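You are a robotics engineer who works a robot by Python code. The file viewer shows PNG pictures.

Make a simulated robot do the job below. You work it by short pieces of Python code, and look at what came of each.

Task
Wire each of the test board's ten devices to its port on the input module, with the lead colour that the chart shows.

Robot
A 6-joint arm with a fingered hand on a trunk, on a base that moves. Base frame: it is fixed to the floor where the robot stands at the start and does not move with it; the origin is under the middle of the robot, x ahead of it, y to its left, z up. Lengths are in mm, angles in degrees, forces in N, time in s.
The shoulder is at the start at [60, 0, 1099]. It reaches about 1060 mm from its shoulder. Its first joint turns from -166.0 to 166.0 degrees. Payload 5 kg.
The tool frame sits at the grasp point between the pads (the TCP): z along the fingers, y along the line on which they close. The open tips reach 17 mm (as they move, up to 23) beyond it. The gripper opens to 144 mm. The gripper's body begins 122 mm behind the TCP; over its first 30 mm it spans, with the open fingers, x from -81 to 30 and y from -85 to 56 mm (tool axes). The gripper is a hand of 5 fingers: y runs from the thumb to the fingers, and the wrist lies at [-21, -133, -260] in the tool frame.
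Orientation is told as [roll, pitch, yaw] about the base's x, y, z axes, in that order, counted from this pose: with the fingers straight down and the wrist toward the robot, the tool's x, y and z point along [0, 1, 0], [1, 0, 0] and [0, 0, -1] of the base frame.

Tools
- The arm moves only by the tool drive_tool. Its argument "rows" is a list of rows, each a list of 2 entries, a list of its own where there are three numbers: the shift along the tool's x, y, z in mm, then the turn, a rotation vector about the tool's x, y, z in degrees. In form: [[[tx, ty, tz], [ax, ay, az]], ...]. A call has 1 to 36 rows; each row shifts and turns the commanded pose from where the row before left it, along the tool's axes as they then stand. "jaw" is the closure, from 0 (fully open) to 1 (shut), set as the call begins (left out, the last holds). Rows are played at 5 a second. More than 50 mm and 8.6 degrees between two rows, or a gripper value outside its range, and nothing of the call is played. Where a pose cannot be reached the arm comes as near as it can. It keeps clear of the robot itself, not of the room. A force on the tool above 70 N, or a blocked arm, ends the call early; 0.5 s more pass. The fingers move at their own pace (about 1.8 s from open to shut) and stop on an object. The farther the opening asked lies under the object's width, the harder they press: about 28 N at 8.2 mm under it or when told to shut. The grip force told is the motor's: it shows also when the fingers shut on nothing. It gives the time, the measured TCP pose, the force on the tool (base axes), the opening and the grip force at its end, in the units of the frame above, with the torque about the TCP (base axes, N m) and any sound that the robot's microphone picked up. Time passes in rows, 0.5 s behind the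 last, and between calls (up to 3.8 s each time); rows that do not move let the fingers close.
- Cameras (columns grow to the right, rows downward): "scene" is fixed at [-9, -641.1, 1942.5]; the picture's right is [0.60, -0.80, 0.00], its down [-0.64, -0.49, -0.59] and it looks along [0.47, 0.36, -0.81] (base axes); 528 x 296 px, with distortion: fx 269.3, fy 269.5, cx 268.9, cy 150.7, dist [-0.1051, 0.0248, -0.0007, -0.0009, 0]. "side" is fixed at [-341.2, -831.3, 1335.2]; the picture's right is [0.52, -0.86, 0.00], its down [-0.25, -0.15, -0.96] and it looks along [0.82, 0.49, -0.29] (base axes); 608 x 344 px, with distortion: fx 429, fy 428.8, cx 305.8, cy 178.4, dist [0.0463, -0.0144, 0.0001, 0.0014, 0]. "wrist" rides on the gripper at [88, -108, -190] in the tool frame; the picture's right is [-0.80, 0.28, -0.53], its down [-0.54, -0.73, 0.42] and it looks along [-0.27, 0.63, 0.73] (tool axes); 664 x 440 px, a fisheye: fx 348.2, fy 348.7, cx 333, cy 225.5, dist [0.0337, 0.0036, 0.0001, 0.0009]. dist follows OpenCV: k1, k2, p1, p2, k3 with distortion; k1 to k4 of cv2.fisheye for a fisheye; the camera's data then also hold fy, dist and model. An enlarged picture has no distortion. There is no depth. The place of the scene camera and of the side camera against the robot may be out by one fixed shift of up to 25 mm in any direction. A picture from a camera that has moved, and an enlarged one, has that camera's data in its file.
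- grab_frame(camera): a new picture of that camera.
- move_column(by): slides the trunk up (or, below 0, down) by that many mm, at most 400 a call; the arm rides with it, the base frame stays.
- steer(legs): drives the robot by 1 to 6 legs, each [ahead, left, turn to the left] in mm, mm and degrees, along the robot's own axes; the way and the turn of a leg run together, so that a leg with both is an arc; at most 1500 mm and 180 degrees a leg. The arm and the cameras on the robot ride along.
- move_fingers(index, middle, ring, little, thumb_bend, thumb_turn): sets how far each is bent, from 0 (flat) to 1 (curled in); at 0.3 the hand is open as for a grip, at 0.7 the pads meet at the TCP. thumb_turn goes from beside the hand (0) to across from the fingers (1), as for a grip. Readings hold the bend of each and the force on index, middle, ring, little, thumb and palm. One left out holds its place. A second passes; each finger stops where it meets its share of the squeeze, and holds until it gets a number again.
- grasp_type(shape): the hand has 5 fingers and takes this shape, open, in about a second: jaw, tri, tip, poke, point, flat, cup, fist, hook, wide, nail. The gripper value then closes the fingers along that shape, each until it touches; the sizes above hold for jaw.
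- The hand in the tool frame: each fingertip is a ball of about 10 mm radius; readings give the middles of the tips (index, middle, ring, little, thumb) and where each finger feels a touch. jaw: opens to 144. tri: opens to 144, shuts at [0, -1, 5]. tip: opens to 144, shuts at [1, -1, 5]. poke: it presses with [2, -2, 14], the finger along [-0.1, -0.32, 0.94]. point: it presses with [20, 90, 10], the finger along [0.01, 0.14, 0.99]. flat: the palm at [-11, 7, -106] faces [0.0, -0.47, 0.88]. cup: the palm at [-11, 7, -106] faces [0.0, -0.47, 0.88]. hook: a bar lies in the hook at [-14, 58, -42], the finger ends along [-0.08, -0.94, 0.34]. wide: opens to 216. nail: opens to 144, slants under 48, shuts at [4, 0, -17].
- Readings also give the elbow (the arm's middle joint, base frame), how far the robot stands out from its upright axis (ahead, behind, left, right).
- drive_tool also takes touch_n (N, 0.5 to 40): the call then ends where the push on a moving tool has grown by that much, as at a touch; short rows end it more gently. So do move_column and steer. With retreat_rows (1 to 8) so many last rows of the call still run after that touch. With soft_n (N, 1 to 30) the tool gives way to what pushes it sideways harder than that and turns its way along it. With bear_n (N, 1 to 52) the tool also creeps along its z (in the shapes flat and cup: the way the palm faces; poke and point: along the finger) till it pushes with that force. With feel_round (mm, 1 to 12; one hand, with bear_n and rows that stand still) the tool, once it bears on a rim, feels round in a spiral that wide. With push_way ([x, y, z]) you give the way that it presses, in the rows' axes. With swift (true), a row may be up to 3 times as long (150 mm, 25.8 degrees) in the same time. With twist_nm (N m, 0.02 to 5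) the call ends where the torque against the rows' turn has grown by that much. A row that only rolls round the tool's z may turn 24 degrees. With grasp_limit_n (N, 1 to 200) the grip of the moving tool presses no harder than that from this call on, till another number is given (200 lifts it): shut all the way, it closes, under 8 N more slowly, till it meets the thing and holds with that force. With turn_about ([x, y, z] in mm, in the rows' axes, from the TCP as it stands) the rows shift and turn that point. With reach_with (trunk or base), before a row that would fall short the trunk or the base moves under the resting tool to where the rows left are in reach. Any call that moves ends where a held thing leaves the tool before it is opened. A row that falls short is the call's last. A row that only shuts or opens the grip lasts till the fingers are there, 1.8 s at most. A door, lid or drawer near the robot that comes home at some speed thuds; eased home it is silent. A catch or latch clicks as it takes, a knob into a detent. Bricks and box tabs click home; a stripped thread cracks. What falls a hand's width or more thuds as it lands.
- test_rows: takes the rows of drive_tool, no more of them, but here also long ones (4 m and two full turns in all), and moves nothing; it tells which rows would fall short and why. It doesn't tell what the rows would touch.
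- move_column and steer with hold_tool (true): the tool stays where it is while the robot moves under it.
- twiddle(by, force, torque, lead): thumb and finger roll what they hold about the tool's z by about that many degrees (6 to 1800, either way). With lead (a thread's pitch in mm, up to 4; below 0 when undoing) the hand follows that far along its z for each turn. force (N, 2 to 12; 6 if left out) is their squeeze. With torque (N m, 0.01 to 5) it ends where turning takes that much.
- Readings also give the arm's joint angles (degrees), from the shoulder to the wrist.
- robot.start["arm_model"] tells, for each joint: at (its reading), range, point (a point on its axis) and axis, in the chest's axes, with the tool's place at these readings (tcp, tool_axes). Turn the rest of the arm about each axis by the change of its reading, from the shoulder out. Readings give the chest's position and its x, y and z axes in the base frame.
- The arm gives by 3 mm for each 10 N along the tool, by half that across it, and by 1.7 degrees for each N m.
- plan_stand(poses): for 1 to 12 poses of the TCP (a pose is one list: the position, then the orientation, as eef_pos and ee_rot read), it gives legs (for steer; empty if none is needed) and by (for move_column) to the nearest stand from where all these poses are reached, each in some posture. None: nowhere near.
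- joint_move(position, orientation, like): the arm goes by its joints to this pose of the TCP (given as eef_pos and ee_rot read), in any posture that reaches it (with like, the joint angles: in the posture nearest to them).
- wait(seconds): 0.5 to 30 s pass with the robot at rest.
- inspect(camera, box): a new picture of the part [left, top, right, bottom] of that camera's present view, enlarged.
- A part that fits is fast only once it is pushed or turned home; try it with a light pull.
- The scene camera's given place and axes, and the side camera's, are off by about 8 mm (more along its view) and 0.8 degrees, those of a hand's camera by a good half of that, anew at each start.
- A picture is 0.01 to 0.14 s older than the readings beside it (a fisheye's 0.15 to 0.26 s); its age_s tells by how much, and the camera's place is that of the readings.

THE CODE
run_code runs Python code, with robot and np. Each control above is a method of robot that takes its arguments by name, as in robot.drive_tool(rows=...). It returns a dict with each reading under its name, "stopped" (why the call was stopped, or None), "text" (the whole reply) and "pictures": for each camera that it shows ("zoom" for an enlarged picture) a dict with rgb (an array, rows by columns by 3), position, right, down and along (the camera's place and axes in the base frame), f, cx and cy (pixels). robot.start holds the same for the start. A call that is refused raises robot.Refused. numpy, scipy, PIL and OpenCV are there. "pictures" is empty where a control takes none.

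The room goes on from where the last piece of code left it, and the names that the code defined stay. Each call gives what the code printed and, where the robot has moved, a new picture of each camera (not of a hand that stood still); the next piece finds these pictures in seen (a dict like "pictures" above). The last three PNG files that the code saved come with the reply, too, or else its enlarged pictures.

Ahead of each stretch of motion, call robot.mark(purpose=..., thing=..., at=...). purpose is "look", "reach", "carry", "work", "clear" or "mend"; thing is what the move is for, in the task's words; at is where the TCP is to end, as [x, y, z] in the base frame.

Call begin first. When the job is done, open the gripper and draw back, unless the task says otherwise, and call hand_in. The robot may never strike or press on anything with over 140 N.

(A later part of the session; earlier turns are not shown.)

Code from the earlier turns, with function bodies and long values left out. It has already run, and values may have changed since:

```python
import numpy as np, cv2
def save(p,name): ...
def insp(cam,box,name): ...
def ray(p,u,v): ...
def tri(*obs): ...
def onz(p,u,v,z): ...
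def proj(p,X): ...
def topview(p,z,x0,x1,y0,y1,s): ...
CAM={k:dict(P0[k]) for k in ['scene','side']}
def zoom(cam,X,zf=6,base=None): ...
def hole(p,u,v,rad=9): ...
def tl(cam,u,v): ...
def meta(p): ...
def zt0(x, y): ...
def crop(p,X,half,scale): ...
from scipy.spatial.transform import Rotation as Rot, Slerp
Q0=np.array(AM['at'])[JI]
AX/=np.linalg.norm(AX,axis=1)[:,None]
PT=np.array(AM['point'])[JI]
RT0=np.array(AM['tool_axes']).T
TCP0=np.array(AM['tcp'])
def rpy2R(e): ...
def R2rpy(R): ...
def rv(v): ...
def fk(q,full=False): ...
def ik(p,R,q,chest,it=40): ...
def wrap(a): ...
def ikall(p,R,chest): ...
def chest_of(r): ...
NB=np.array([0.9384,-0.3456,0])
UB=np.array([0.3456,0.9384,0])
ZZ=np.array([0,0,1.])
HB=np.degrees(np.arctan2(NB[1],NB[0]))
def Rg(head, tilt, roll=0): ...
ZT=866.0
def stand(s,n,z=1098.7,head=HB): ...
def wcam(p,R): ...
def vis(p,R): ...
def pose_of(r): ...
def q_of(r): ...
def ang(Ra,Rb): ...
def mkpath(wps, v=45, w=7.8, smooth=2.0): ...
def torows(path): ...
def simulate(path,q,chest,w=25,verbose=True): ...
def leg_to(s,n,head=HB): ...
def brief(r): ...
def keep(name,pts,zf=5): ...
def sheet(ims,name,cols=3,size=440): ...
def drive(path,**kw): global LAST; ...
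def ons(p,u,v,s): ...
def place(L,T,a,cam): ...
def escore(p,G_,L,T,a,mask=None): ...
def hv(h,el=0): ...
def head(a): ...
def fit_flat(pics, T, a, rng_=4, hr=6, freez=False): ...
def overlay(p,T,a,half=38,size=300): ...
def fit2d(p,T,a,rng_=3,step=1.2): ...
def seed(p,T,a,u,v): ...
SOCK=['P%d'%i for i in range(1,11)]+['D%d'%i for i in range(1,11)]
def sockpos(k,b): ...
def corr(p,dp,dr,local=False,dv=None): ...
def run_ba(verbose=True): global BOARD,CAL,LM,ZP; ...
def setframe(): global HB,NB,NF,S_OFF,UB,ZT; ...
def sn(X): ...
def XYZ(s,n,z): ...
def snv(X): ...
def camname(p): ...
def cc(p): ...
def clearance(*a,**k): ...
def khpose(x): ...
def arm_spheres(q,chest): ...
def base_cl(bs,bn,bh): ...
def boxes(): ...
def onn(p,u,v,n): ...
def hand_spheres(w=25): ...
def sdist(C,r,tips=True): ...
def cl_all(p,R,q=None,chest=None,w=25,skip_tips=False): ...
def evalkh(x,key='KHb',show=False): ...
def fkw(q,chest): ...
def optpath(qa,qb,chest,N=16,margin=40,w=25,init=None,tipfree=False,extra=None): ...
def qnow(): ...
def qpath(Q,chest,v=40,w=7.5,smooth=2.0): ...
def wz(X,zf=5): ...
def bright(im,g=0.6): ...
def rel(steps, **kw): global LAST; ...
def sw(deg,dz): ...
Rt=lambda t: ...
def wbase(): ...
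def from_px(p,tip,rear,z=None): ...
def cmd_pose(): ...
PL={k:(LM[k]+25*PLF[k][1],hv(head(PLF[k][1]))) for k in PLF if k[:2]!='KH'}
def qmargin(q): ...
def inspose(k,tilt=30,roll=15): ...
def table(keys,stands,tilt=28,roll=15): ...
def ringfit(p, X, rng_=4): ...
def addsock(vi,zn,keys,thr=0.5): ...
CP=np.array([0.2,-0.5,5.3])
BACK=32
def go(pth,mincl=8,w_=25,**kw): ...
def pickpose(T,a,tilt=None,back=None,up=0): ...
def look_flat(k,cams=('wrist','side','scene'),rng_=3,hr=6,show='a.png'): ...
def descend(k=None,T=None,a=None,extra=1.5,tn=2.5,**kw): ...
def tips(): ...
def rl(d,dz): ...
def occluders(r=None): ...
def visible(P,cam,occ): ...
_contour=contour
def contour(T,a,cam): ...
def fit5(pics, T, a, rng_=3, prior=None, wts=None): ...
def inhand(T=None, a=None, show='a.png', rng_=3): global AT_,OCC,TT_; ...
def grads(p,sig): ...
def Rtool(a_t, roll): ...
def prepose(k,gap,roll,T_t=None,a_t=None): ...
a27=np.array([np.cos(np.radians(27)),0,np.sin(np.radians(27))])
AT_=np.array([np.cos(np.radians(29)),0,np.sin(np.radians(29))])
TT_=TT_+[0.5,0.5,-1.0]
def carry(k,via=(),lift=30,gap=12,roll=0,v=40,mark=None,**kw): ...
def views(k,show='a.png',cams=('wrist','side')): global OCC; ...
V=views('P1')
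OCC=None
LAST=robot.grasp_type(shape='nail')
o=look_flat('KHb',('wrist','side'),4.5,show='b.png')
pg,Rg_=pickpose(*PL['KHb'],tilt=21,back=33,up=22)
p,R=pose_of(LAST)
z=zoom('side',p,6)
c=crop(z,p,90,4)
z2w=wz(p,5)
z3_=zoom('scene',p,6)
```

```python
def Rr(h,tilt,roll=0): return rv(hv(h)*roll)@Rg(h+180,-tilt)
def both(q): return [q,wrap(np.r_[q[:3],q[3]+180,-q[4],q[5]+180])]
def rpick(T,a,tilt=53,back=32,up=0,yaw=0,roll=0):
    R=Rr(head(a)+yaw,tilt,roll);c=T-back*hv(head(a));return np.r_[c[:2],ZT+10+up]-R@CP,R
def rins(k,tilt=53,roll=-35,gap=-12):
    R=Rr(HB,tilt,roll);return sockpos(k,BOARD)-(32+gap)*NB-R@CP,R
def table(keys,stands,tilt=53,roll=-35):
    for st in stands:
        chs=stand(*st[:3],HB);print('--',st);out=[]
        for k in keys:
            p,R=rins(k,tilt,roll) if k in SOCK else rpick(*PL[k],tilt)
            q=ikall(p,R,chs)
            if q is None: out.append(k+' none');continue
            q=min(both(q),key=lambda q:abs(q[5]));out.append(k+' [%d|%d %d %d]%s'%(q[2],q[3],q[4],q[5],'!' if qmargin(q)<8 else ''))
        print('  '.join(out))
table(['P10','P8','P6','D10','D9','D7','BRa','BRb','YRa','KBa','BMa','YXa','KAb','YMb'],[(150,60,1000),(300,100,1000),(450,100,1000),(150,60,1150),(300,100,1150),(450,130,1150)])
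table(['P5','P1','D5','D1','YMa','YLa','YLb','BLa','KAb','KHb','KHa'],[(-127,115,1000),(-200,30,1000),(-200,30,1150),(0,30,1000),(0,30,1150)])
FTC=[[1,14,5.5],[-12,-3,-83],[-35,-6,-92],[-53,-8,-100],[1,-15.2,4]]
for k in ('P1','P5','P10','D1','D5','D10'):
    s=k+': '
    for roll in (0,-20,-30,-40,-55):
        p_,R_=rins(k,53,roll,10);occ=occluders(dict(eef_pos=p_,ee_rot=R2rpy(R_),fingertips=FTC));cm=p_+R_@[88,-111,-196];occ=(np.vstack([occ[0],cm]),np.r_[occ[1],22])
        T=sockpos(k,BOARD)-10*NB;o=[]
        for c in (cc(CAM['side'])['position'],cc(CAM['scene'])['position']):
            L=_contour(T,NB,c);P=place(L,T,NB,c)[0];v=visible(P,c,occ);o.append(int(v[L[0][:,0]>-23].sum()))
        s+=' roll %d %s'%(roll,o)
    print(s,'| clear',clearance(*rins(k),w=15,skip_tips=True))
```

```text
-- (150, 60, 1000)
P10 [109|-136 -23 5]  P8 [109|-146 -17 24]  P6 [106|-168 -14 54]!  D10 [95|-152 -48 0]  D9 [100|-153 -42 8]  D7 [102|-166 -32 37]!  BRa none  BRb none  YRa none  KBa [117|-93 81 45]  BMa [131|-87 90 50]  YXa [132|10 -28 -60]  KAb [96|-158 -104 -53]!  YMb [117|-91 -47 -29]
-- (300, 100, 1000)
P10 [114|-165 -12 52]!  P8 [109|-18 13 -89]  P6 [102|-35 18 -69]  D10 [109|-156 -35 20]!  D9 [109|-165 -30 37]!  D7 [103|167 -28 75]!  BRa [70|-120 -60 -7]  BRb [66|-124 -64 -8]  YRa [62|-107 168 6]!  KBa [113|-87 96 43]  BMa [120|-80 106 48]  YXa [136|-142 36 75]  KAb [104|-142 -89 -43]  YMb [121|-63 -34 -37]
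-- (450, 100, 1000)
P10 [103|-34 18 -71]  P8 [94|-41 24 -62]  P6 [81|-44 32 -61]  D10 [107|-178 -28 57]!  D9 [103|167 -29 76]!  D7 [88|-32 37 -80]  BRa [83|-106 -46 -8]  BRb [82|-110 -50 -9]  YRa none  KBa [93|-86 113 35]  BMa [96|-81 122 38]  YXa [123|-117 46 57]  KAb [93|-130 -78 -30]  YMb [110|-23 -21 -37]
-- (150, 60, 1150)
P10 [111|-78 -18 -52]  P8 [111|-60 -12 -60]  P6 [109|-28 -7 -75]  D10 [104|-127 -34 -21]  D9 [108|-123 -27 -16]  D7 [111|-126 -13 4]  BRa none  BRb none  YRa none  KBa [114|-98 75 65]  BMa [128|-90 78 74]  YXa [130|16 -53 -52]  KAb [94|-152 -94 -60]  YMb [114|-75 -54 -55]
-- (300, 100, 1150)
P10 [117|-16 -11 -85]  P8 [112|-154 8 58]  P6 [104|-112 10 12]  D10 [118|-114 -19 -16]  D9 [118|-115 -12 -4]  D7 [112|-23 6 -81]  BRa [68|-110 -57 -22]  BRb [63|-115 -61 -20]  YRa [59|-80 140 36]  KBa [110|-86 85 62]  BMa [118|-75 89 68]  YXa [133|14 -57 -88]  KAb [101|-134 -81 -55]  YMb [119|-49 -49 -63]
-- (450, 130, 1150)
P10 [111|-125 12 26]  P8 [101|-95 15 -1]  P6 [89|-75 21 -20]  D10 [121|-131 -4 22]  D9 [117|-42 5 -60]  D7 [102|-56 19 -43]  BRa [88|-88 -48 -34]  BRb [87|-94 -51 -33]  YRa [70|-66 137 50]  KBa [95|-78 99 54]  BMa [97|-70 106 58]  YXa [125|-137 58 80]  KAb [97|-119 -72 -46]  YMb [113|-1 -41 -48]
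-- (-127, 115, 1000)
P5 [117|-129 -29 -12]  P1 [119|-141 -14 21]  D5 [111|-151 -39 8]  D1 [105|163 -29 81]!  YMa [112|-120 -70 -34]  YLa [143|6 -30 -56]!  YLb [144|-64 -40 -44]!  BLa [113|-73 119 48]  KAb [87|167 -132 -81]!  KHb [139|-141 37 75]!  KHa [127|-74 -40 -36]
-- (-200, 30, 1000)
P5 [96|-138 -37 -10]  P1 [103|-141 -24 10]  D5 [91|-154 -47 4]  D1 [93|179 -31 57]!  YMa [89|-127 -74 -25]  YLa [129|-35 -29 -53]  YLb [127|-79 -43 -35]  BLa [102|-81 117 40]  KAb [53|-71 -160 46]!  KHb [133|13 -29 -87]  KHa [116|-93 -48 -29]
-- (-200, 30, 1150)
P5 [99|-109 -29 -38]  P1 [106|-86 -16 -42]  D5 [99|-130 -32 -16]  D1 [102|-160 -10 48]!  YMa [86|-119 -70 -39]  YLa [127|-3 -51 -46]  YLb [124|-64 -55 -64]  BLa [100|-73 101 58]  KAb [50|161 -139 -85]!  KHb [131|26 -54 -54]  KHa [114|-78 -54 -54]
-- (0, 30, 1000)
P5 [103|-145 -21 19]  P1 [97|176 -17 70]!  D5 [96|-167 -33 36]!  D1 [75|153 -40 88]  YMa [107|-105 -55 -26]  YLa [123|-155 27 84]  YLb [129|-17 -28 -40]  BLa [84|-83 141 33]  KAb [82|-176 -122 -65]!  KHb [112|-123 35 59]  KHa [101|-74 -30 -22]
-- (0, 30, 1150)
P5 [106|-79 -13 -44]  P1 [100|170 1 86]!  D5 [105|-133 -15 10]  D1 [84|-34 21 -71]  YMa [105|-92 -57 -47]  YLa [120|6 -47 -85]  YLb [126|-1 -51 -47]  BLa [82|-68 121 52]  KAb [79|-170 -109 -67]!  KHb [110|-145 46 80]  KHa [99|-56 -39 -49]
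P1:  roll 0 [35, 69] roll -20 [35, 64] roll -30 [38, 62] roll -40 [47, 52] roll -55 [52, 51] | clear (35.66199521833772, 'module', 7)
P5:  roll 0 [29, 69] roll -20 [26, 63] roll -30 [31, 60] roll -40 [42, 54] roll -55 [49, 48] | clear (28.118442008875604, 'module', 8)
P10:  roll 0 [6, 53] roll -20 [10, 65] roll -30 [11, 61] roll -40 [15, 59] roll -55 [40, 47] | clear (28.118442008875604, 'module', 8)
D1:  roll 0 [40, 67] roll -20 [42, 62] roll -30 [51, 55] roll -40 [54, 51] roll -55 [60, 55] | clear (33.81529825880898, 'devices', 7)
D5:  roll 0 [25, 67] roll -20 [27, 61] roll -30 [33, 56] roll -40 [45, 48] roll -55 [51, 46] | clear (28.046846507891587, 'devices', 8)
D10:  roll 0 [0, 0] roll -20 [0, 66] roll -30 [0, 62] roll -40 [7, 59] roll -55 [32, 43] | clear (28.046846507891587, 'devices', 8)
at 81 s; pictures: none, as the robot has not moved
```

```python
def qneg(p,R,chs):
    q=ikall(p,R,chs)
    return None if q is None else both(q)[1]
def table(keys,stands,tilt=53,roll=12):
    for st in stands:
        chs=stand(*st[:3],HB);out=[];sc_=[]
        for k in keys:
            p,R=rins(k,tilt,roll if k[0]=='P' else 0) if k in SOCK else rpick(*PL[k],tilt)
            q=qneg(p,R,chs)
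            if q is None: out.append(k+' none');continue
            out.append(k+' [%d|%d %d %d]%s'%(q[2],q[3],q[4],q[5],'!' if qmargin(q)<8 or q[4]>-22 else ''))
        print(st,' '.join(out))
table(['KHb','KHa','P1','D2','BLa','BLb','P2','YLa','YLb','P3','D1','BMa','P4','YMa','P5','D3'],[(-250,30,1178),(-170,30,1178),(-170,-30,1178),(-170,30,1100),(-90,30,1178)])
table(['YXa','YXb','P6','P7','KAa','KAb','KBa','P8','P10','D4','D7','D10','BRb'],[(0,30,1178),(100,30,1178),(200,30,1178),(350,100,1178)])
for k in ('P1','P5','P10','D1','D5','D10'):
    s=k+': '
    for roll in (0,8,15,25):
        p_,R_=rins(k,53,roll,10);occ=occluders(dict(eef_pos=p_,ee_rot=R2rpy(R_),fingertips=FTC));cm=p_+R_@[88,-111,-196];occ=(np.vstack([occ[0],cm]),np.r_[occ[1],22])
        T=sockpos(k,BOARD)-10*NB;o=[]
        for c in (cc(CAM['side'])['position'],cc(CAM['scene'])['position']):
            L=_contour(T,NB,c);P=place(L,T,NB,c)[0];v=visible(P,c,occ);o.append(int(v[L[0][:,0]>-23].sum()))
        s+=' roll %d %s'%(roll,o)
    print(s,'| clear',clearance(*rins(k,53,12),w=15,skip_tips=True))
```

```text
(-250, 30, 1178) KHb [132|19 -59 -50] KHa [114|-83 -59 -58] P1 [91|-107 -74 -40] D2 [103|-102 -54 -29] BLa [100|104 -96 -118] BLb [100|102 -94 -119] P2 [87|-112 -76 -38] YLa [124|-39 -55 -73] YLb [120|-71 -58 -64] P3 [82|-117 -79 -36] D1 [105|-93 -48 -29] BMa [119|40 -58 -98] P4 [77|-121 -82 -34] YMa [77|-124 -73 -38] P5 [70|-125 -85 -32] D3 [98|-111 -61 -28]
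(-170, 30, 1178) KHb [127|1 -56 -85] KHa [111|-72 -54 -57] P1 [97|-97 -69 -42] D2 [106|-92 -48 -29] BLa [97|108 -102 -119] BLb [97|107 -100 -119] P2 [95|-102 -71 -41] YLa [125|3 -55 -47] YLb [124|-58 -57 -69] P3 [91|-107 -74 -40] D1 [106|-82 -42 -30] BMa [125|46 -63 -97] P4 [87|-112 -76 -38] YMa [89|-114 -67 -42] P5 [82|-117 -79 -36] D3 [103|-101 -54 -29]
(-170, -30, 1178) KHb [117|26 -49 -57] KHa [99|-79 -51 -48] P1 [84|-99 -67 -34] D2 [93|-98 -47 -21] BLa [83|104 -108 -127] BLb [84|103 -106 -127] P2 [81|-104 -69 -32] YLa [115|0 -47 -48] YLb [114|-58 -52 -62] P3 [78|-108 -72 -31] D1 [93|-90 -40 -20] BMa [115|54 -61 -104] P4 [73|-113 -75 -29] YMa [76|-116 -66 -34] P5 [68|-117 -78 -27] D3 [90|-105 -53 -21]
(-170, 30, 1100) KHb [130|7 -45 -86] KHa [114|-78 -50 -46] P1 [100|-100 -68 -34] D2 [104|-102 -47 -16] BLa [100|105 -109 -126] BLb [101|104 -106 -126] P2 [98|-105 -71 -33] YLa [129|-1 -44 -48] YLb [128|-62 -50 -58] P3 [94|-110 -74 -32] D1 [105|-94 -39 -14] BMa [129|54 -59 -107] P4 [90|-115 -77 -31] YMa [92|-118 -68 -36] P5 [86|-119 -80 -30] D3 [102|-110 -54 -17]
(-90, 30, 1178) KHb [119|15 -52 -89] KHa [106|-63 -48 -55] P1 [101|-86 -65 -45] D2 [106|-82 -41 -30] BLa [90|111 -109 -121] BLb [92|110 -106 -120] P2 [100|-92 -67 -44] YLa [124|16 -53 -52] YLb [126|-44 -57 -73] P3 [97|-97 -69 -42] D1 [104|-72 -35 -30] BMa [129|56 -67 -97] P4 [95|-102 -71 -41] YMa [97|-103 -63 -46] P5 [91|-107 -74 -40] D3 [106|-91 -47 -29]
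(0, 30, 1178) YXa [117|-36 -49 -69] YXb [120|-34 -51 -72] P6 [95|-101 -71 -41] P7 [92|-106 -73 -40] KAa [90|-164 -100 -68]! KAb [78|-169 -107 -67]! KBa [110|67 -66 -111] P8 [88|-111 -76 -38] P10 [78|-120 -81 -35] D4 [106|-89 -46 -30] D7 [94|-116 -65 -28] D10 [60|-139 -86 -24] BRb none
(100, 30, 1178) YXa [122|7 -52 -49] YXb [126|11 -55 -49] P6 [101|-88 -66 -44] P7 [99|-93 -68 -43] KAa [96|-153 -92 -63] KAb [84|-158 -98 -62]! KBa [109|76 -71 -113] P8 [97|-98 -70 -42] P10 [90|-108 -74 -39] D4 [105|-76 -38 -30] D7 [102|-104 -56 -29] D10 [79|-129 -76 -26] BRb none
(200, 30, 1178) YXa [123|25 -53 -54] YXb [128|28 -56 -53] P6 [102|-74 -60 -46] P7 [102|-80 -62 -46] KAa [97|-142 -86 -59] KAb [86|-147 -91 -56] KBa [105|84 -78 -117] P8 [101|-85 -65 -45] P10 [98|-96 -69 -43] D4 [100|-64 -29 -31] D7 [106|-92 -48 -29] D10 [92|-118 -66 -28] BRb none
(350, 100, 1178) YXa [128|21 -59 -90] YXb [133|24 -63 -89] P6 [110|-49 -57 -57] P7 [113|-55 -60 -57] KAa [106|-121 -74 -56] KAb [97|-128 -78 -53] KBa [103|96 -88 -117] P8 [114|-61 -62 -57] P10 [116|-73 -66 -56] D4 [98|-16 -20 -43]! D7 [117|-63 -38 -41] D10 [117|-98 -56 -37] BRb [68|-108 -57 -25]
P1:  roll 0 [35, 69] roll 8 [37, 72] roll 15 [41, 74] roll 25 [14, 73] | clear (28.118442008875604, 'devices', 8)
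P5:  roll 0 [29, 69] roll 8 [30, 69] roll 15 [27, 54] roll 25 [0, 32] | clear (28.118442008875604, 'devices', 8)
P10:  roll 0 [6, 53] roll 8 [1, 34] roll 15 [0, 21] roll 25 [0, 0] | clear (28.11844200887549, 'devices', 8)
D1:  roll 0 [40, 67] roll 8 [41, 69] roll 15 [43, 71] roll 25 [59, 75] | clear (32.2200050645967, 'devices', 6)
D5:  roll 0 [25, 67] roll 8 [27, 66] roll 15 [27, 43] roll 25 [0, 31] | clear (32.2200050645967, 'devices', 6)
D10:  roll 0 [0, 0] roll 8 [0, 0] roll 15 [0, 0] roll 25 [0, 0] | clear (32.22000506459681, 'devices', 6)
at 81 s; pictures: none, as the robot has not moved
```

```python
robot.mark(purpose='mend',thing='plug of the black lead, new grip from behind',at=rpick(*PL['KHb'])[0].round().tolist())
LAST=robot.move_column(by=174);brief(LAST)
LAST=robot.grasp_type(shape='tip')
LAST=robot.steer(legs=[leg_to(-160,25,HB)]);brief(LAST)
print('base',sn(list(LAST['robot x, y, heading'][:2])+[0]),LAST['robot x, y, heading'][2]-HB,LAST['chest position'])
ch=chest_of(LAST);q0=qnow();pj,Rj=rpick(*PL['KHb'],up=130);qj=qneg(pj,Rj,ch);print(qj)
for t in np.linspace(0,1,9):
    q=q0+(qj-q0)*t;a_,b_=fkw(q,ch);print(sn(a_),'%.0f %s %d'%clearance(a_,b_,q,ch,140))
```

```text
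t 83.7 stopped None | sn [-367.5  668.9 1058.2] rpy [21.0, -1.5, -139.3] | F [0.4, -0.5, -0.1] M [0.0, 0.0, 0.01] | w 26.9 grip 0.1 ff [0.0, 0.0, 0.0, 0.1, 0.0, 0.0] | q [-41.4  36.2  80.3 -68.7 119.3 132.8]
t 86.0 stopped None | sn [-395.8  580.1 1059.2] rpy [21.2, -1.6, -139.8] | F [0.3, 0.2, -0.2] M [0.02, 0.0, 0.01] | w 131.4 grip 0.2 ff [0.0, 0.1, 0.0, 0.1, 0.0, 0.0] | q [-41.4  36.2  80.2 -69.  119.4 132.8]
base [-159.8   19.1    0. ] -0.13137877834812883 [59.5, 103.6, 1176.3]
[-28.6  19.2 129.5  15.5 -36.8 -89.5]
[-395.8  580.1 1059.2] 193 table 10
[-423.3  574.2 1008. ] 140 table 0
[-447.2  555.4  971.3] 87 table 0
[-461.7  540.3  946.7] 50 table 0
[-468.   540.9  930.1] 35 table 0
[-468.8  561.7  922.7] 39 table 0
[-462.4  600.   931.5] 58 table 0
[-443.3  645.   963.8] 89 table 0
[-408.3  680.2 1020.7] 128 table 2
at 86 s; pictures: scene, wrist, side
```

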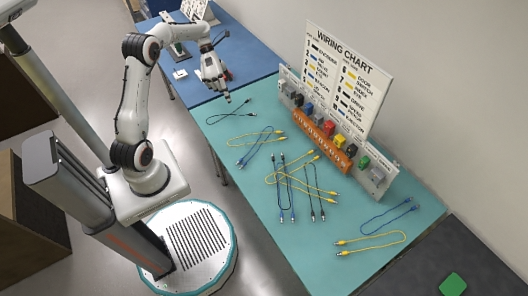

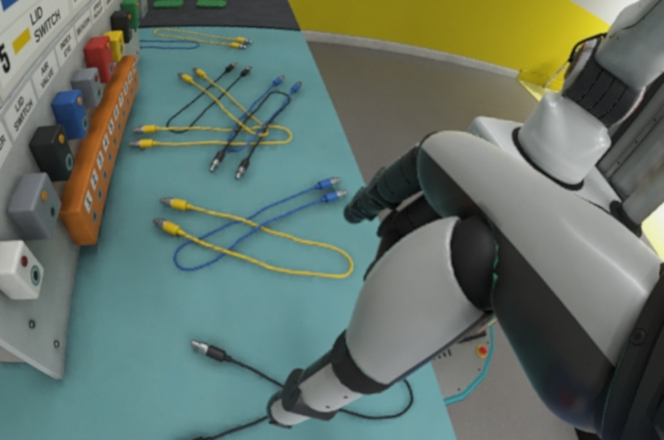

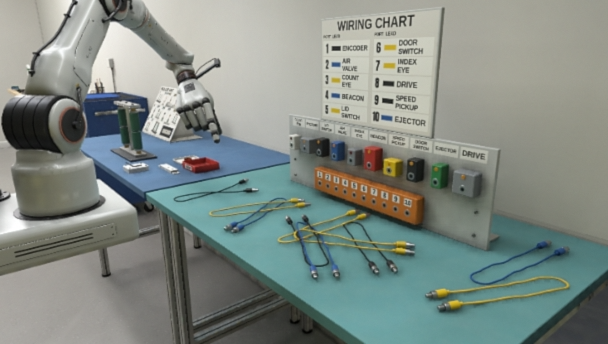

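```python
def pk1(w,u,v):
    u=u-(u@w)*w;v=v-(v@w)*w;return np.degrees(np.arctan2(w@np.cross(u,v),u@v))
WT=RT0.T@(PT[4]-TCP0)
def iksol(p,R,chest,sign):
    cp,cR=chest;Rl=cR.T@R;W=cR.T@(np.array(p)+R@WT-cp);d=W-PT[1];j1=-np.degrees(np.arctan2(d[1],d[0]))
    if np.linalg.norm(d)>765: return None
    q=np.array([j1,20,80,0,60,0.])
    for _ in range(30):
        x,Rx,pts,axs=fk(q,True);e=W-pts[4]
        if np.linalg.norm(e)<0.01:break
        dq=np.degrees(np.linalg.lstsq(np.cross(axs[:3],pts[4]-pts[:3]).T,e,rcond=None)[0]);q[:3]+=dq*min(1,25/np.abs(dq).max())
    R3=rv(AX[0]*(q[0]-Q0[0]))@rv(AX[1]*(q[1]-Q0[1]))@rv(AX[2]*(q[2]-Q0[2]));M=R3.T@Rl@RT0.T;t=M@AX[5]
    c=(t@AX[3]-0.25)/0.75
    if abs(c)>1: return None
    q[4]=sign*np.degrees(np.arccos(c));R5=rv(AX[4]*(q[4]-Q0[4]));q[3]=Q0[3]+pk1(AX[3],R5@AX[5],t)
    N=(rv(AX[3]*(q[3]-Q0[3]))@R5).T@M;q[5]=Q0[5]+pk1(AX[5],AX[4],N@AX[4])
    q,ok=ik(p,R,wrap(q),chest);return q if ok else None
def table(keys,stands,sign,tilt=53,roll=12):
    for st in stands:
        chs=stand(*st[:3],HB);out=[]
        for k in keys:
            p,R=rins(k,tilt,roll if k[0]=='P' else 0) if k in SOCK else rpick(*PL[k],tilt)
            q=iksol(p,R,chs,sign)
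            out.append(k+' none' if q is None else k+' [%d|%d %d %d]%s'%(q[2],q[3],q[4],q[5],'!' if qmargin(q)<8 or abs(q[4])<22 else ''))
        print(sign,st,' '.join(out))
for sg in (-1,1):
    table(['KHb','KHa','P1','D2','BLa','BLb','P2','YLa','YLb','P3','D1','BMa','P4','YMa','P5','D3'],[(-160,19,1176)],sg)
    table(['YXa','YXb','P6','P7','KAa','KAb','KBa','P8','P10','D4','D7','D10','BRb'],[(100,30,1176),(350,100,1176)],sg)
```

```text
-1 (-160, 19, 1176) KHb [124|32 -54 -56] KHa [109|-44 -53 -27] P1 [96|-58 -68 -3] D2 [103|-67 -47 -3] BLa [94|174 -104 -55]! BLb [95|170 -102 -57]! P2 [93|-62 -70 0] YLa [124|4 -53 -48] YLb [123|-26 -56 -38] P3 [90|-65 -73 2] D1 [103|-62 -40 -7] BMa [124|83 -63 -64] P4 [86|-68 -75 5] YMa [88|-76 -66 -5] P5 [81|-71 -78 8] D3 [101|-73 -53 0]
-1 (100, 30, 1176) YXa [122|7 -52 -49] YXb [126|11 -55 -50] P6 [101|-52 -65 -8] P7 [99|-56 -68 -6] KAa [96|-97 -92 -8] KAb [84|-97 -98 -1] KBa [109|116 -71 -73] P8 [97|-60 -70 -3] P10 [90|-66 -74 2] D4 [105|-57 -38 -10] D7 [102|-74 -56 1] D10 [79|-86 -76 16] BRb none
-1 (350, 100, 1176) YXa [128|53 -59 -58] YXb [133|58 -63 -55] P6 [110|-19 -57 -26] P7 [113|-23 -59 -25] KAa [106|-80 -74 -14] KAb [98|-84 -78 -9] KBa [103|148 -88 -66] P8 [114|-27 -62 -23] P10 [116|-36 -66 -20] D4 [98|-17 -19 -42]! D7 [117|-44 -37 -21] D10 [117|-68 -56 -7] BRb [68|-77 -57 5]
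1 (-160, 19, 1176) KHb [124|-176 54 94]! KHa [109|107 53 124] P1 [96|83 68 138] D2 [103|87 47 151] BLa [94|-71 104 58] BLb [95|-73 102 58] P2 [93|78 70 139] YLa [124|156 53 103]! YLb [123|123 56 111] P3 [90|73 73 141] D1 [103|96 40 151] BMa [124|-130 63 81] P4 [86|68 75 142] YMa [88|66 66 138] P5 [81|63 78 144] D3 [101|78 53 152]
1 (100, 30, 1176) YXa [122|160 52 102]! YXb [126|161 55 100]! P6 [101|91 65 135] P7 [99|86 68 136] KAa [96|26 92 116] KAb [84|21 98 117] KBa [109|-103 71 66] P8 [97|81 70 137] P10 [90|71 74 140] D4 [105|102 38 149] D7 [102|74 56 151] D10 [79|50 76 153] BRb none
1 (350, 100, 1176) YXa [128|-158 59 89]! YXb [133|-155 63 90] P6 [110|130 57 122] P7 [113|124 59 122] KAa [106|58 74 123] KAb [98|51 78 126] KBa [103|-83 88 61] P8 [114|118 62 122] P10 [116|106 66 123] D4 [98|152 19 127]! D7 [117|115 37 138] D10 [117|81 56 142] BRb [68|71 57 154]
at 86 s; pictures: none, as the robot has not moved
```

```python
ch=chest_of(LAST);q0=qnow()
for up in (130,180):
    pj,Rj=rpick(*PL['KHb'],up=up);qj=iksol(pj,Rj,ch,-1);print(up,qj)
    print([(sn(fkw(q0+(qj-q0)*t,ch)[0]).round().tolist(),round(clearance(*fkw(q0+(qj-q0)*t,ch),q0+(qj-q0)*t,ch,140)[0])) for t in np.linspace(0,1,7)])
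def like(q): return [float(x) for x in np.r_[q[:2],0,q[2:]]]
try:
    LAST=robot.joint_move(position=pj.round(1).tolist(),orientation=R2rpy(Rj).round(2).tolist(),like=like(qj));brief(LAST)
except robot.Refused as e: print('refused',e)
```

```text
130 [-28.6  19.2 129.5  34.4 -36.8 -70.6]
[([-396.0, 580.0, 1059.0], 193), ([-441.0, 560.0, 990.0], 114), ([-481.0, 532.0, 951.0], 52), ([-503.0, 526.0, 932.0], 33), ([-501.0, 557.0, 926.0], 49), ([-460.0, 616.0, 943.0], 72), ([-371.0, 668.0, 993.0], 129)]
180 [-28.6  12.3 129.2  38.7 -29.3 -79.7]
[([-396.0, 580.0, 1059.0], 193), ([-444.0, 555.0, 1001.0], 123), ([-486.0, 524.0, 974.0], 74), ([-509.0, 519.0, 966.0], 66), ([-507.0, 553.0, 969.0], 92), ([-465.0, 615.0, 991.0], 119), ([-371.0, 668.0, 1043.0], 130)]
t 94.0 stopped None | sn [-370.9  668.9 1042.8] rpy [-53.0, 0.0, 40.9] | F [0.0, -0.4, -0.1] M [0.03, -0.02, 0.03] | w 131.4 grip 0.1 ff [0.0, 0.0, 0.0, 0.0, 0.0, 0.0] | q [-28.5  12.3 129.3  38.  -29.4 -79.2]
at 94 s; pictures: scene, wrist, side
```

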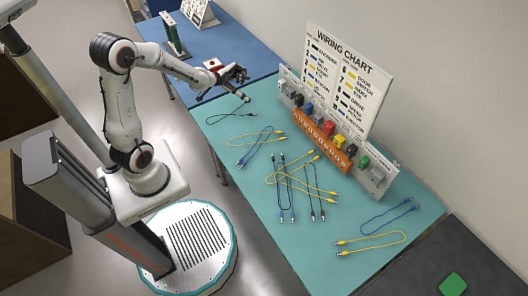

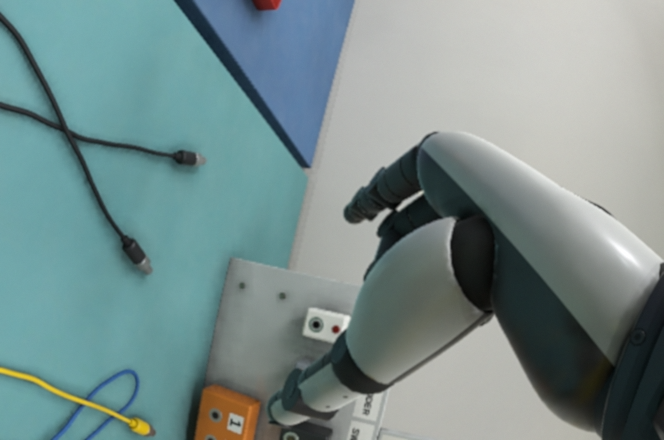

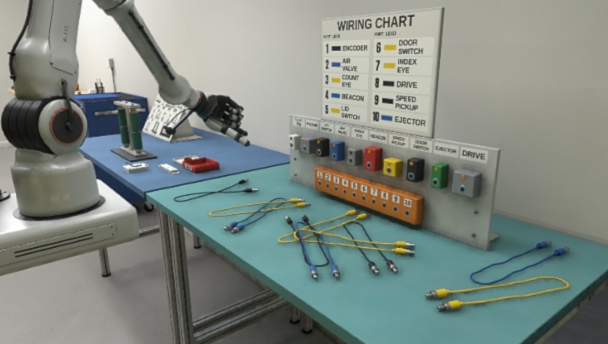

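```python
RTILT=55
def pickpose(T,a,tilt=None,back=None,up=0,yaw=0):
    R=Rr(head(a)+yaw,RTILT if tilt is None else tilt,1.5);c=T-(BACK if back is None else back)*hv(head(a))
    return np.r_[c[:2],ZT+9.3+up]-R@CP,R
p,R=pose_of(LAST);pg,Rg_=pickpose(*PL['KHb'],up=16)
go(mkpath([(p,R),(pg+[0,0,25],Rg_),(pg,Rg_,16)],40,7.8,2),jaw=0.8)
descend('KHb')
p,R=pose_of(LAST);z=zoom('side',p,6);c=crop(z,p,90,4);z2w=wz(p,5);z3_=zoom('scene',p,6);sheet([c['rgb'],z2w['rgb'],crop(z3_,p,60,6)['rgb']],'a.png',3,560)
```

```text
rows 8 ik True q end [-29.1  38.7 126.6  33.6 -58.1 -55.4] limit margin 17 (J3) min|J5| 29 max step 7 clear 41 table #25
t 98.0 stopped None | sn [-370.5  668.3  878.2] rpy [-55.1, -1.3, 40.5] | F [-0.3, 0.0, -0.5] M [-0.03, 0.0, 0.0] | w 29.2 grip 0.1 ff [0.0, 0.0, 0.0, 0.1, 0.0, 0.0] | q [-29.2  38.5 126.8  34.2 -58.  -55.9]
   err [-0.1  0.3 -0.2] 0.27
rows 7 ik True q end [-29.1  41.6 125.6  33.8 -60.2 -54. ] limit margin 20 (J3) min|J5| 58 max step 1 clear 23 table #25
t 100.0 stopped stopped in row 7: the force on the tool changed by as much as was asked; the commanded pose now lies on the row's line, as far along as the tool got | sn [-370.1  667.1  864.2] rpy [-55.1, -1.6, 40.4] | F [-0.1, -0.9, 2.0] M [-0.08, 0.04, 0.03] | w 29.0 grip 0.1 ff [0.0, 0.0, 0.0, 0.1, 2.2, 0.0] | q [-29.2  41.  125.9  34.3 -60.1 -54.2]
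   err [ 0.3 -0.8  3.3] 0.29
   touch [None, None, None, None, [3.8, -29.8, 18.1]]
   tips [ 0.4 24.1  5.1] [ -0.6 -25.6   3.7] height [11.8 12. ]
at 100 s; pictures: scene, wrist, side, a.png
```

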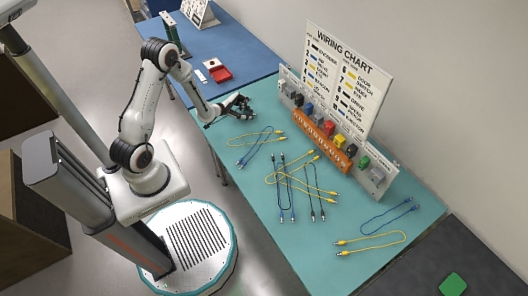

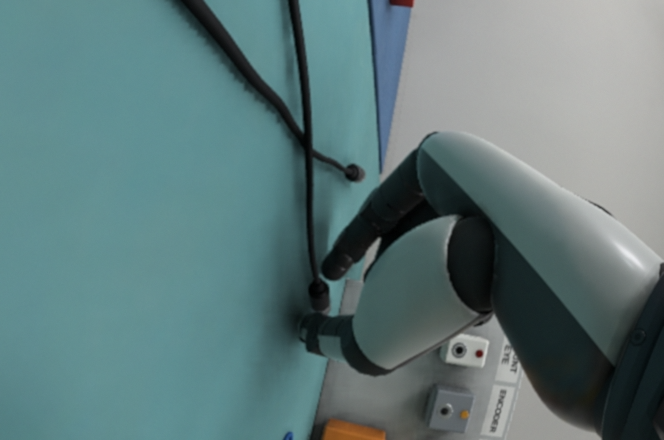

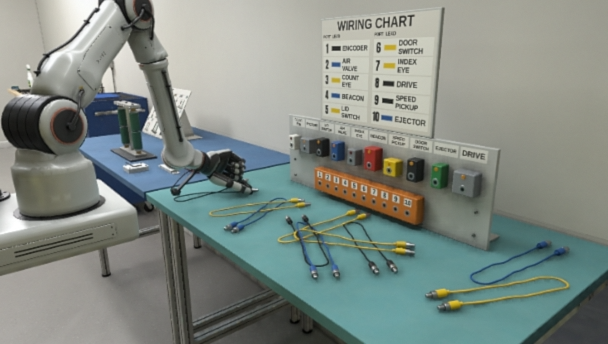

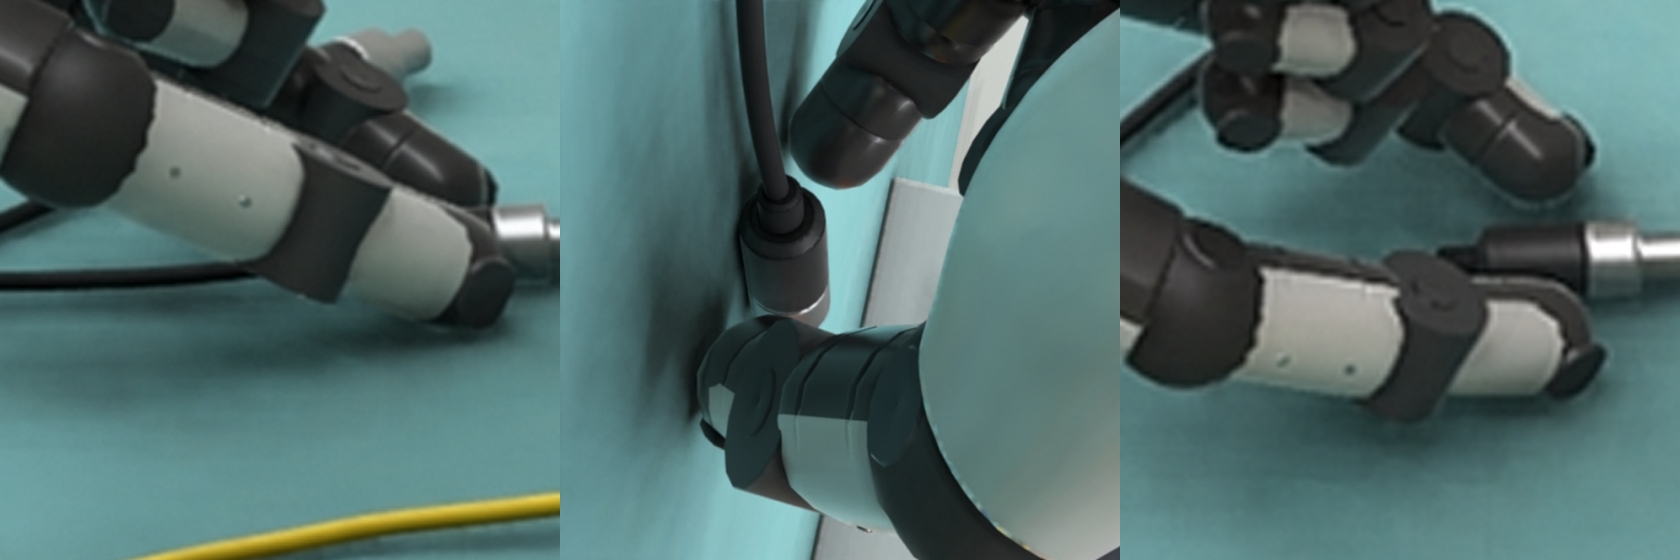

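```python
p,R=pose_of(LAST);a=PL['KHb'][1];th=p+R@[4,-29,17]
go([rl(0,0),rl(-1.5,-0.3),rl(-3,-0.7),rl(-3.3,-1.0)],touch_n=4);tips()
def wedge():
    f=np.array(LAST['fingertips']);t=LAST.get('touch')
    if t and t[0] is not None and t[4] is not None:
        d0=np.array(t[0])-f[0];d4=np.array(t[4])-f[4];print('   touch-tip',d0,d4,'tips apart %.1f'%np.linalg.norm(f[0]-f[4]))
rel([0*ZZ]*5,jaw=1.0,grasp_limit_n=18);tips();wedge()
p,R=pose_of(LAST);z=zoom('side',p,6);c=crop(z,p,90,4);z2w=wz(p,5);z3_=zoom('scene',p,6);sheet([c['rgb'],z2w['rgb'],crop(z3_,p,60,6)['rgb']],'a.png',3,560)
```

```text
rows 3 ik True q end [-30.   40.8 124.7  36.1 -56.1 -59.6] limit margin 21 (J3) min|J5| 56 max step 2 clear 26 table #25
t 101.1 stopped stopped in row 3: the force on the tool changed by as much as was asked; the commanded pose now lies on the row's line, as far along as the tool got | sn [-370.3  666.7  864.7] rpy [-55.1, 0.9, 40.3] | F [-0.6, -0.6, 2.4] M [-0.06, 0.04, 0.0] | w 29.1 grip 0.0 ff [0.1, 0.0, 0.0, 0.1, 2.9, 0.0] | q [-29.7  40.4 125.3  35.5 -57.  -58.3]
   err [ 0.5 -0.8  3.2] 0.81
   touch [None, None, None, None, [7.0, -29.0, 17.9]]
   tips [-0.2 23.7  5.8] [  1.  -24.9   4.4] height [11.3 11.9]
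t 103.3 stopped None | sn [-371.5  668.9  865.5] rpy [-54.9, 1.2, 40.4] | F [1.1, 0.4, 5.1] M [0.02, -0.07, 0.0] | w 5.9 grip 18.4 ff [21.0, 0.0, 0.0, 0.0, 17.2, 0.0] | q [-29.7  40.  125.2  35.3 -55.9 -58.9]
   touch [[2.6, 7.0, 9.5], None, None, None, [1.8, -7.8, 4.6]]
   tips [ 1.9 12.9  6. ] [  0.2 -16.2   3.6] height [10.4 13.7]
   touch-tip [ 0.7 -5.9  3.5] [1.6 8.4 1. ] tips apart 29.2
at 103 s; pictures: scene, wrist, side, a.png
```

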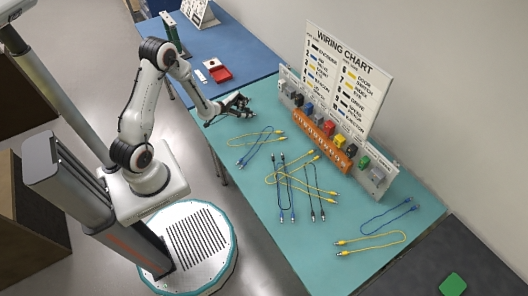

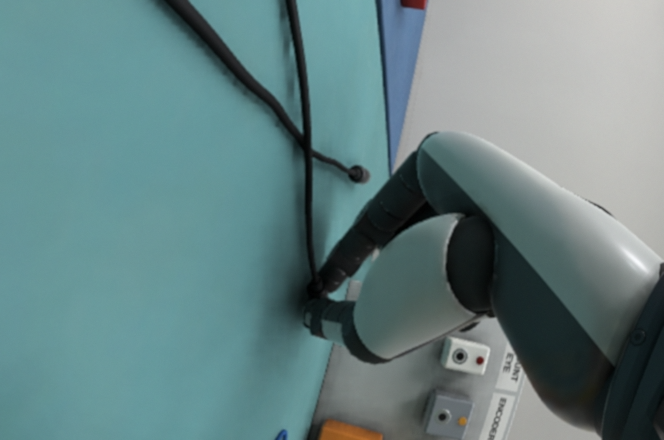

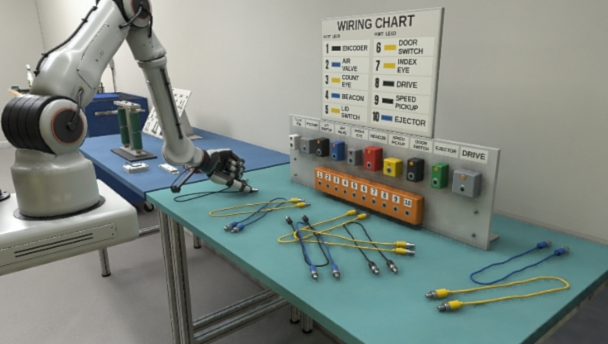

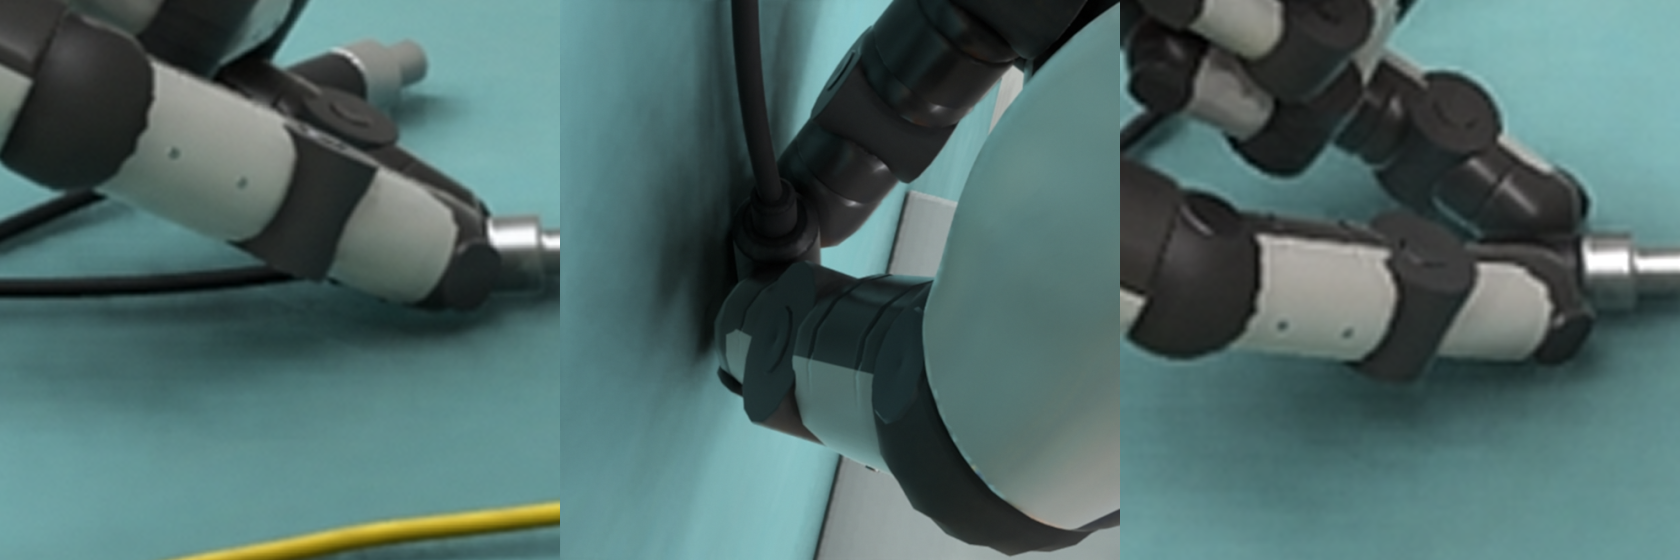

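```python
def still(n,**kw):
    global LAST
    LAST=robot.drive_tool(rows=[[[0,0,0],[0,0,0]]]*n,**kw);brief(LAST)
    if LAST.get('touch'): print('   touch',LAST['touch'])
p,R=pose_of(LAST)
still(6,grasp_limit_n=5,bear_n=10,push_way=(R.T@-ZZ).round(4).tolist());tips();wedge()
```

```text
t 104.8 stopped None | sn [-371.8  669.   865.4] rpy [-55.1, 1.1, 40.5] | F [-1.3, 0.2, 10.1] M [-0.02, -0.1, -0.03] | w 6.4 grip 5.1 ff [13.9, 0.0, 0.1, 0.0, 6.2, 0.1] | q [-29.8  40.3 125.1  35.5 -56.4 -58.8]
   touch [[4.1, 9.4, 12.3], None, None, None, [2.0, -9.2, 4.8]]
   tips [ 1.5 11.5  6.1] [ -0.1 -18.3   4.1] height [10.6 13.6]
   touch-tip [ 2.6 -2.1  6.2] [2.1 9.1 0.7] tips apart 29.9
at 105 s; pictures: scene, wrist, side
```

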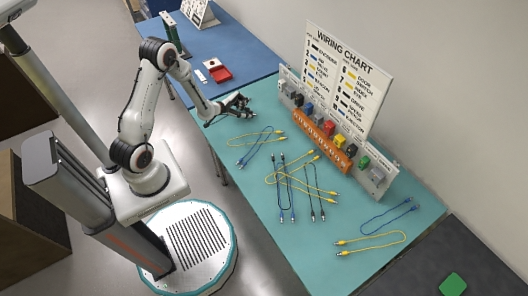

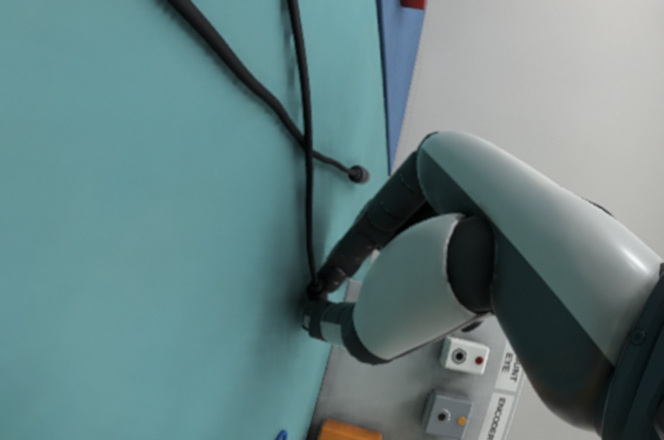

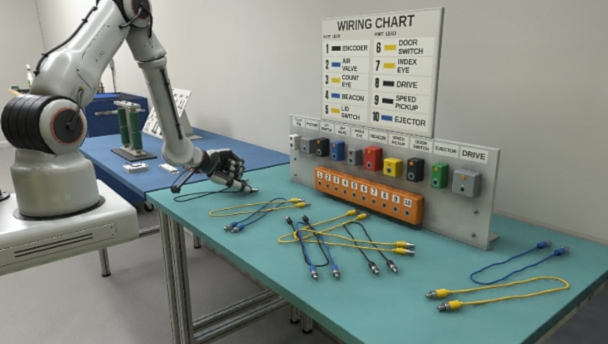

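```python
p,R=pose_of(LAST);th=p+R@[5,12,17]
rows=torows([rl(0,0),rl(1.5,0),rl(3,0),rl(3,0),rl(3,0)])
LAST=robot.drive_tool(rows=rows,bear_n=10,push_way=(R.T@-ZZ).round(4).tolist());brief(LAST);tips();wedge()
rel([4*ZZ,8*ZZ,8*ZZ,5*ZZ,0*ZZ],grasp_limit_n=8);tips();wedge()
p,R=pose_of(LAST);z=zoom('side',p,6);c=crop(z,p+20*a,90,4);z2w=wz(p,5);z3_=zoom('scene',p,6);sheet([c['rgb'],z2w['rgb'],crop(z3_,p+20*a,60,6)['rgb']],'a.png',3,560)
```

```text
t 106.0 stopped None | sn [-371.3  666.7  864.3] rpy [-55.3, -1.7, 40.6] | F [-0.9, -0.7, 9.0] M [-0.06, -0.07, 0.02] | w 6.6 grip 5.4 ff [9.2, 0.1, 0.0, 0.0, 6.6, 0.0] | q [-29.2  41.2 126.   34.2 -60.7 -53.8]
   tips [ 0.6 12.7  6.6] [ -1.  -17.4   4.2] height [10.6 12.3]
   touch-tip [ 1.8 -4.4  4.3] [1.9 8.1 0.4] tips apart 30.2
t 107.2 stopped None | sn [-370.1  667.1  884.8] rpy [-54.9, -1.6, 40.6] | F [-0.8, 0.1, -0.1] M [0.01, 0.03, -0.03] | w 7.0 grip 4.0 ff [3.8, 0.1, 0.0, 0.0, 4.1, 0.0] | q [-29.   37.4 127.4  33.6 -57.5 -55.7]
   touch [[4.6, 6.5, 6.8], None, None, None, [2.5, -8.5, 5.7]]
   tips [ 1.8 13.4  5.8] [  1.3 -17.6   4.8] height [30.5 30.6]
   touch-tip [ 2.8 -6.9  1. ] [1.2 9.1 0.9] tips apart 31.0
at 107 s; pictures: scene, wrist, side, a.png
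```

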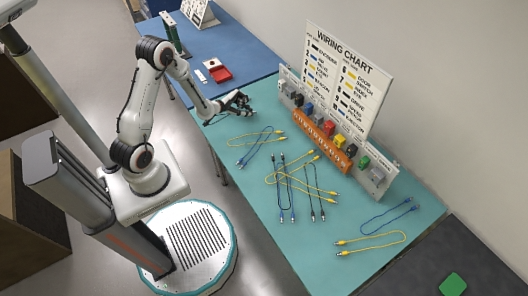

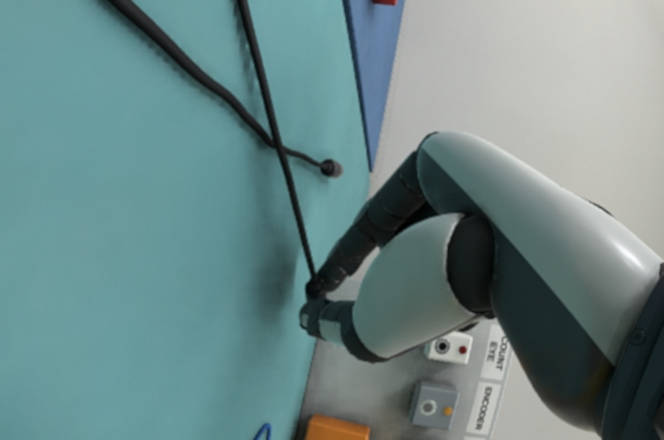

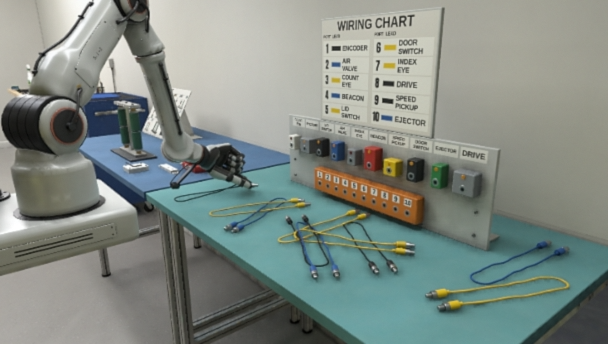

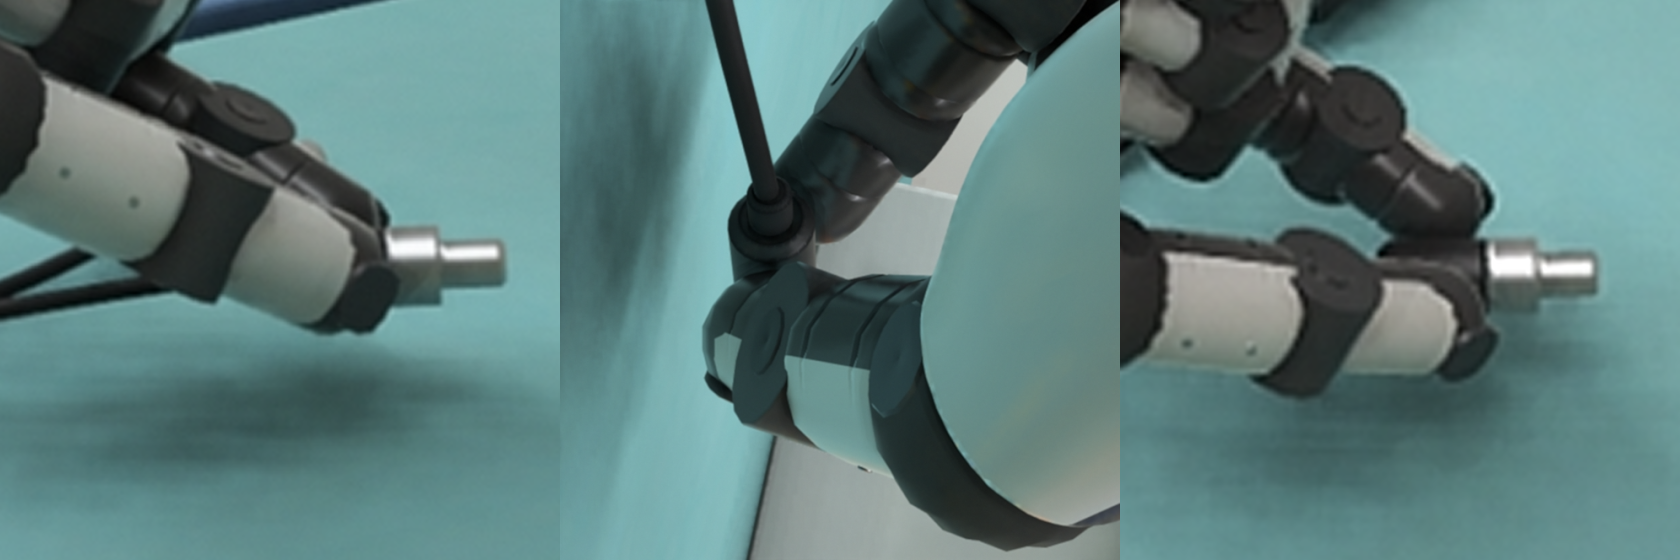

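```python
def measure(T,a,cams=('side','scene','wrist'),rng_=3,show='a.png',pics=None):
    global OCC,TT_,AT_
    p,R=pose_of(LAST);OCC=occluders();f=np.array(LAST['fingertips']);mid=p+R@((f[0]+f[4])/2);yax=R[:,1];a0=a.copy()
    pics=pics or [cc(wz(T-35*a,6)) if c=='wrist' else cc(zoom(c,T-20*a,6)) for c in cams]
    def prior(T,a):
        c=T+((mid-T)@a)*a;d=c-mid;return 0.002*(d@yax)**2+0.0002*np.degrees(a@yax)**2+0.0001*np.degrees(np.linalg.norm(a-a0))**2
    T,a,s,n=fit5(pics,T,a,rng_,prior);TT_,AT_=R.T@(T-p),R.T@a;c=T+((mid-T)@a)*a
    print('   in hand: tip',TT_,'tilt %.1f yaw %.1f'%(np.degrees(np.arctan2(AT_[2],-AT_[0])),np.degrees(np.arcsin(AT_[1]))),'pinch %.1f behind tip, axis off pinch'%((T-mid)@a),R.T@(c-mid),s,n)
    if show: sheet([overlay(z,T,a,42,520) for z in pics],show,len(pics),520)
    return T,a
p,R=pose_of(LAST);a=PL['KHb'][1];T,a=measure(p+R@CP+32*a-4*ZZ,a,('side','scene'))
T,a=measure(T,a,rng_=0,show='b.png')
```

```text
in hand: tip [-12.8  -1.1  35.3] tilt 57.8 yaw 2.4 pinch 33.1 behind tip, axis off pinch [ 3.3 -0.4  2.1] [0.36, 0.32] [82, 100]
   in hand: tip [-12.6   0.3  35.4] tilt 55.0 yaw 2.7 pinch 32.9 behind tip, axis off pinch [4.7 0.9 3.2] [0.34, 0.31, 0.2] [82, 90, 86]
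at 107 s; pictures: a.png, b.png
```

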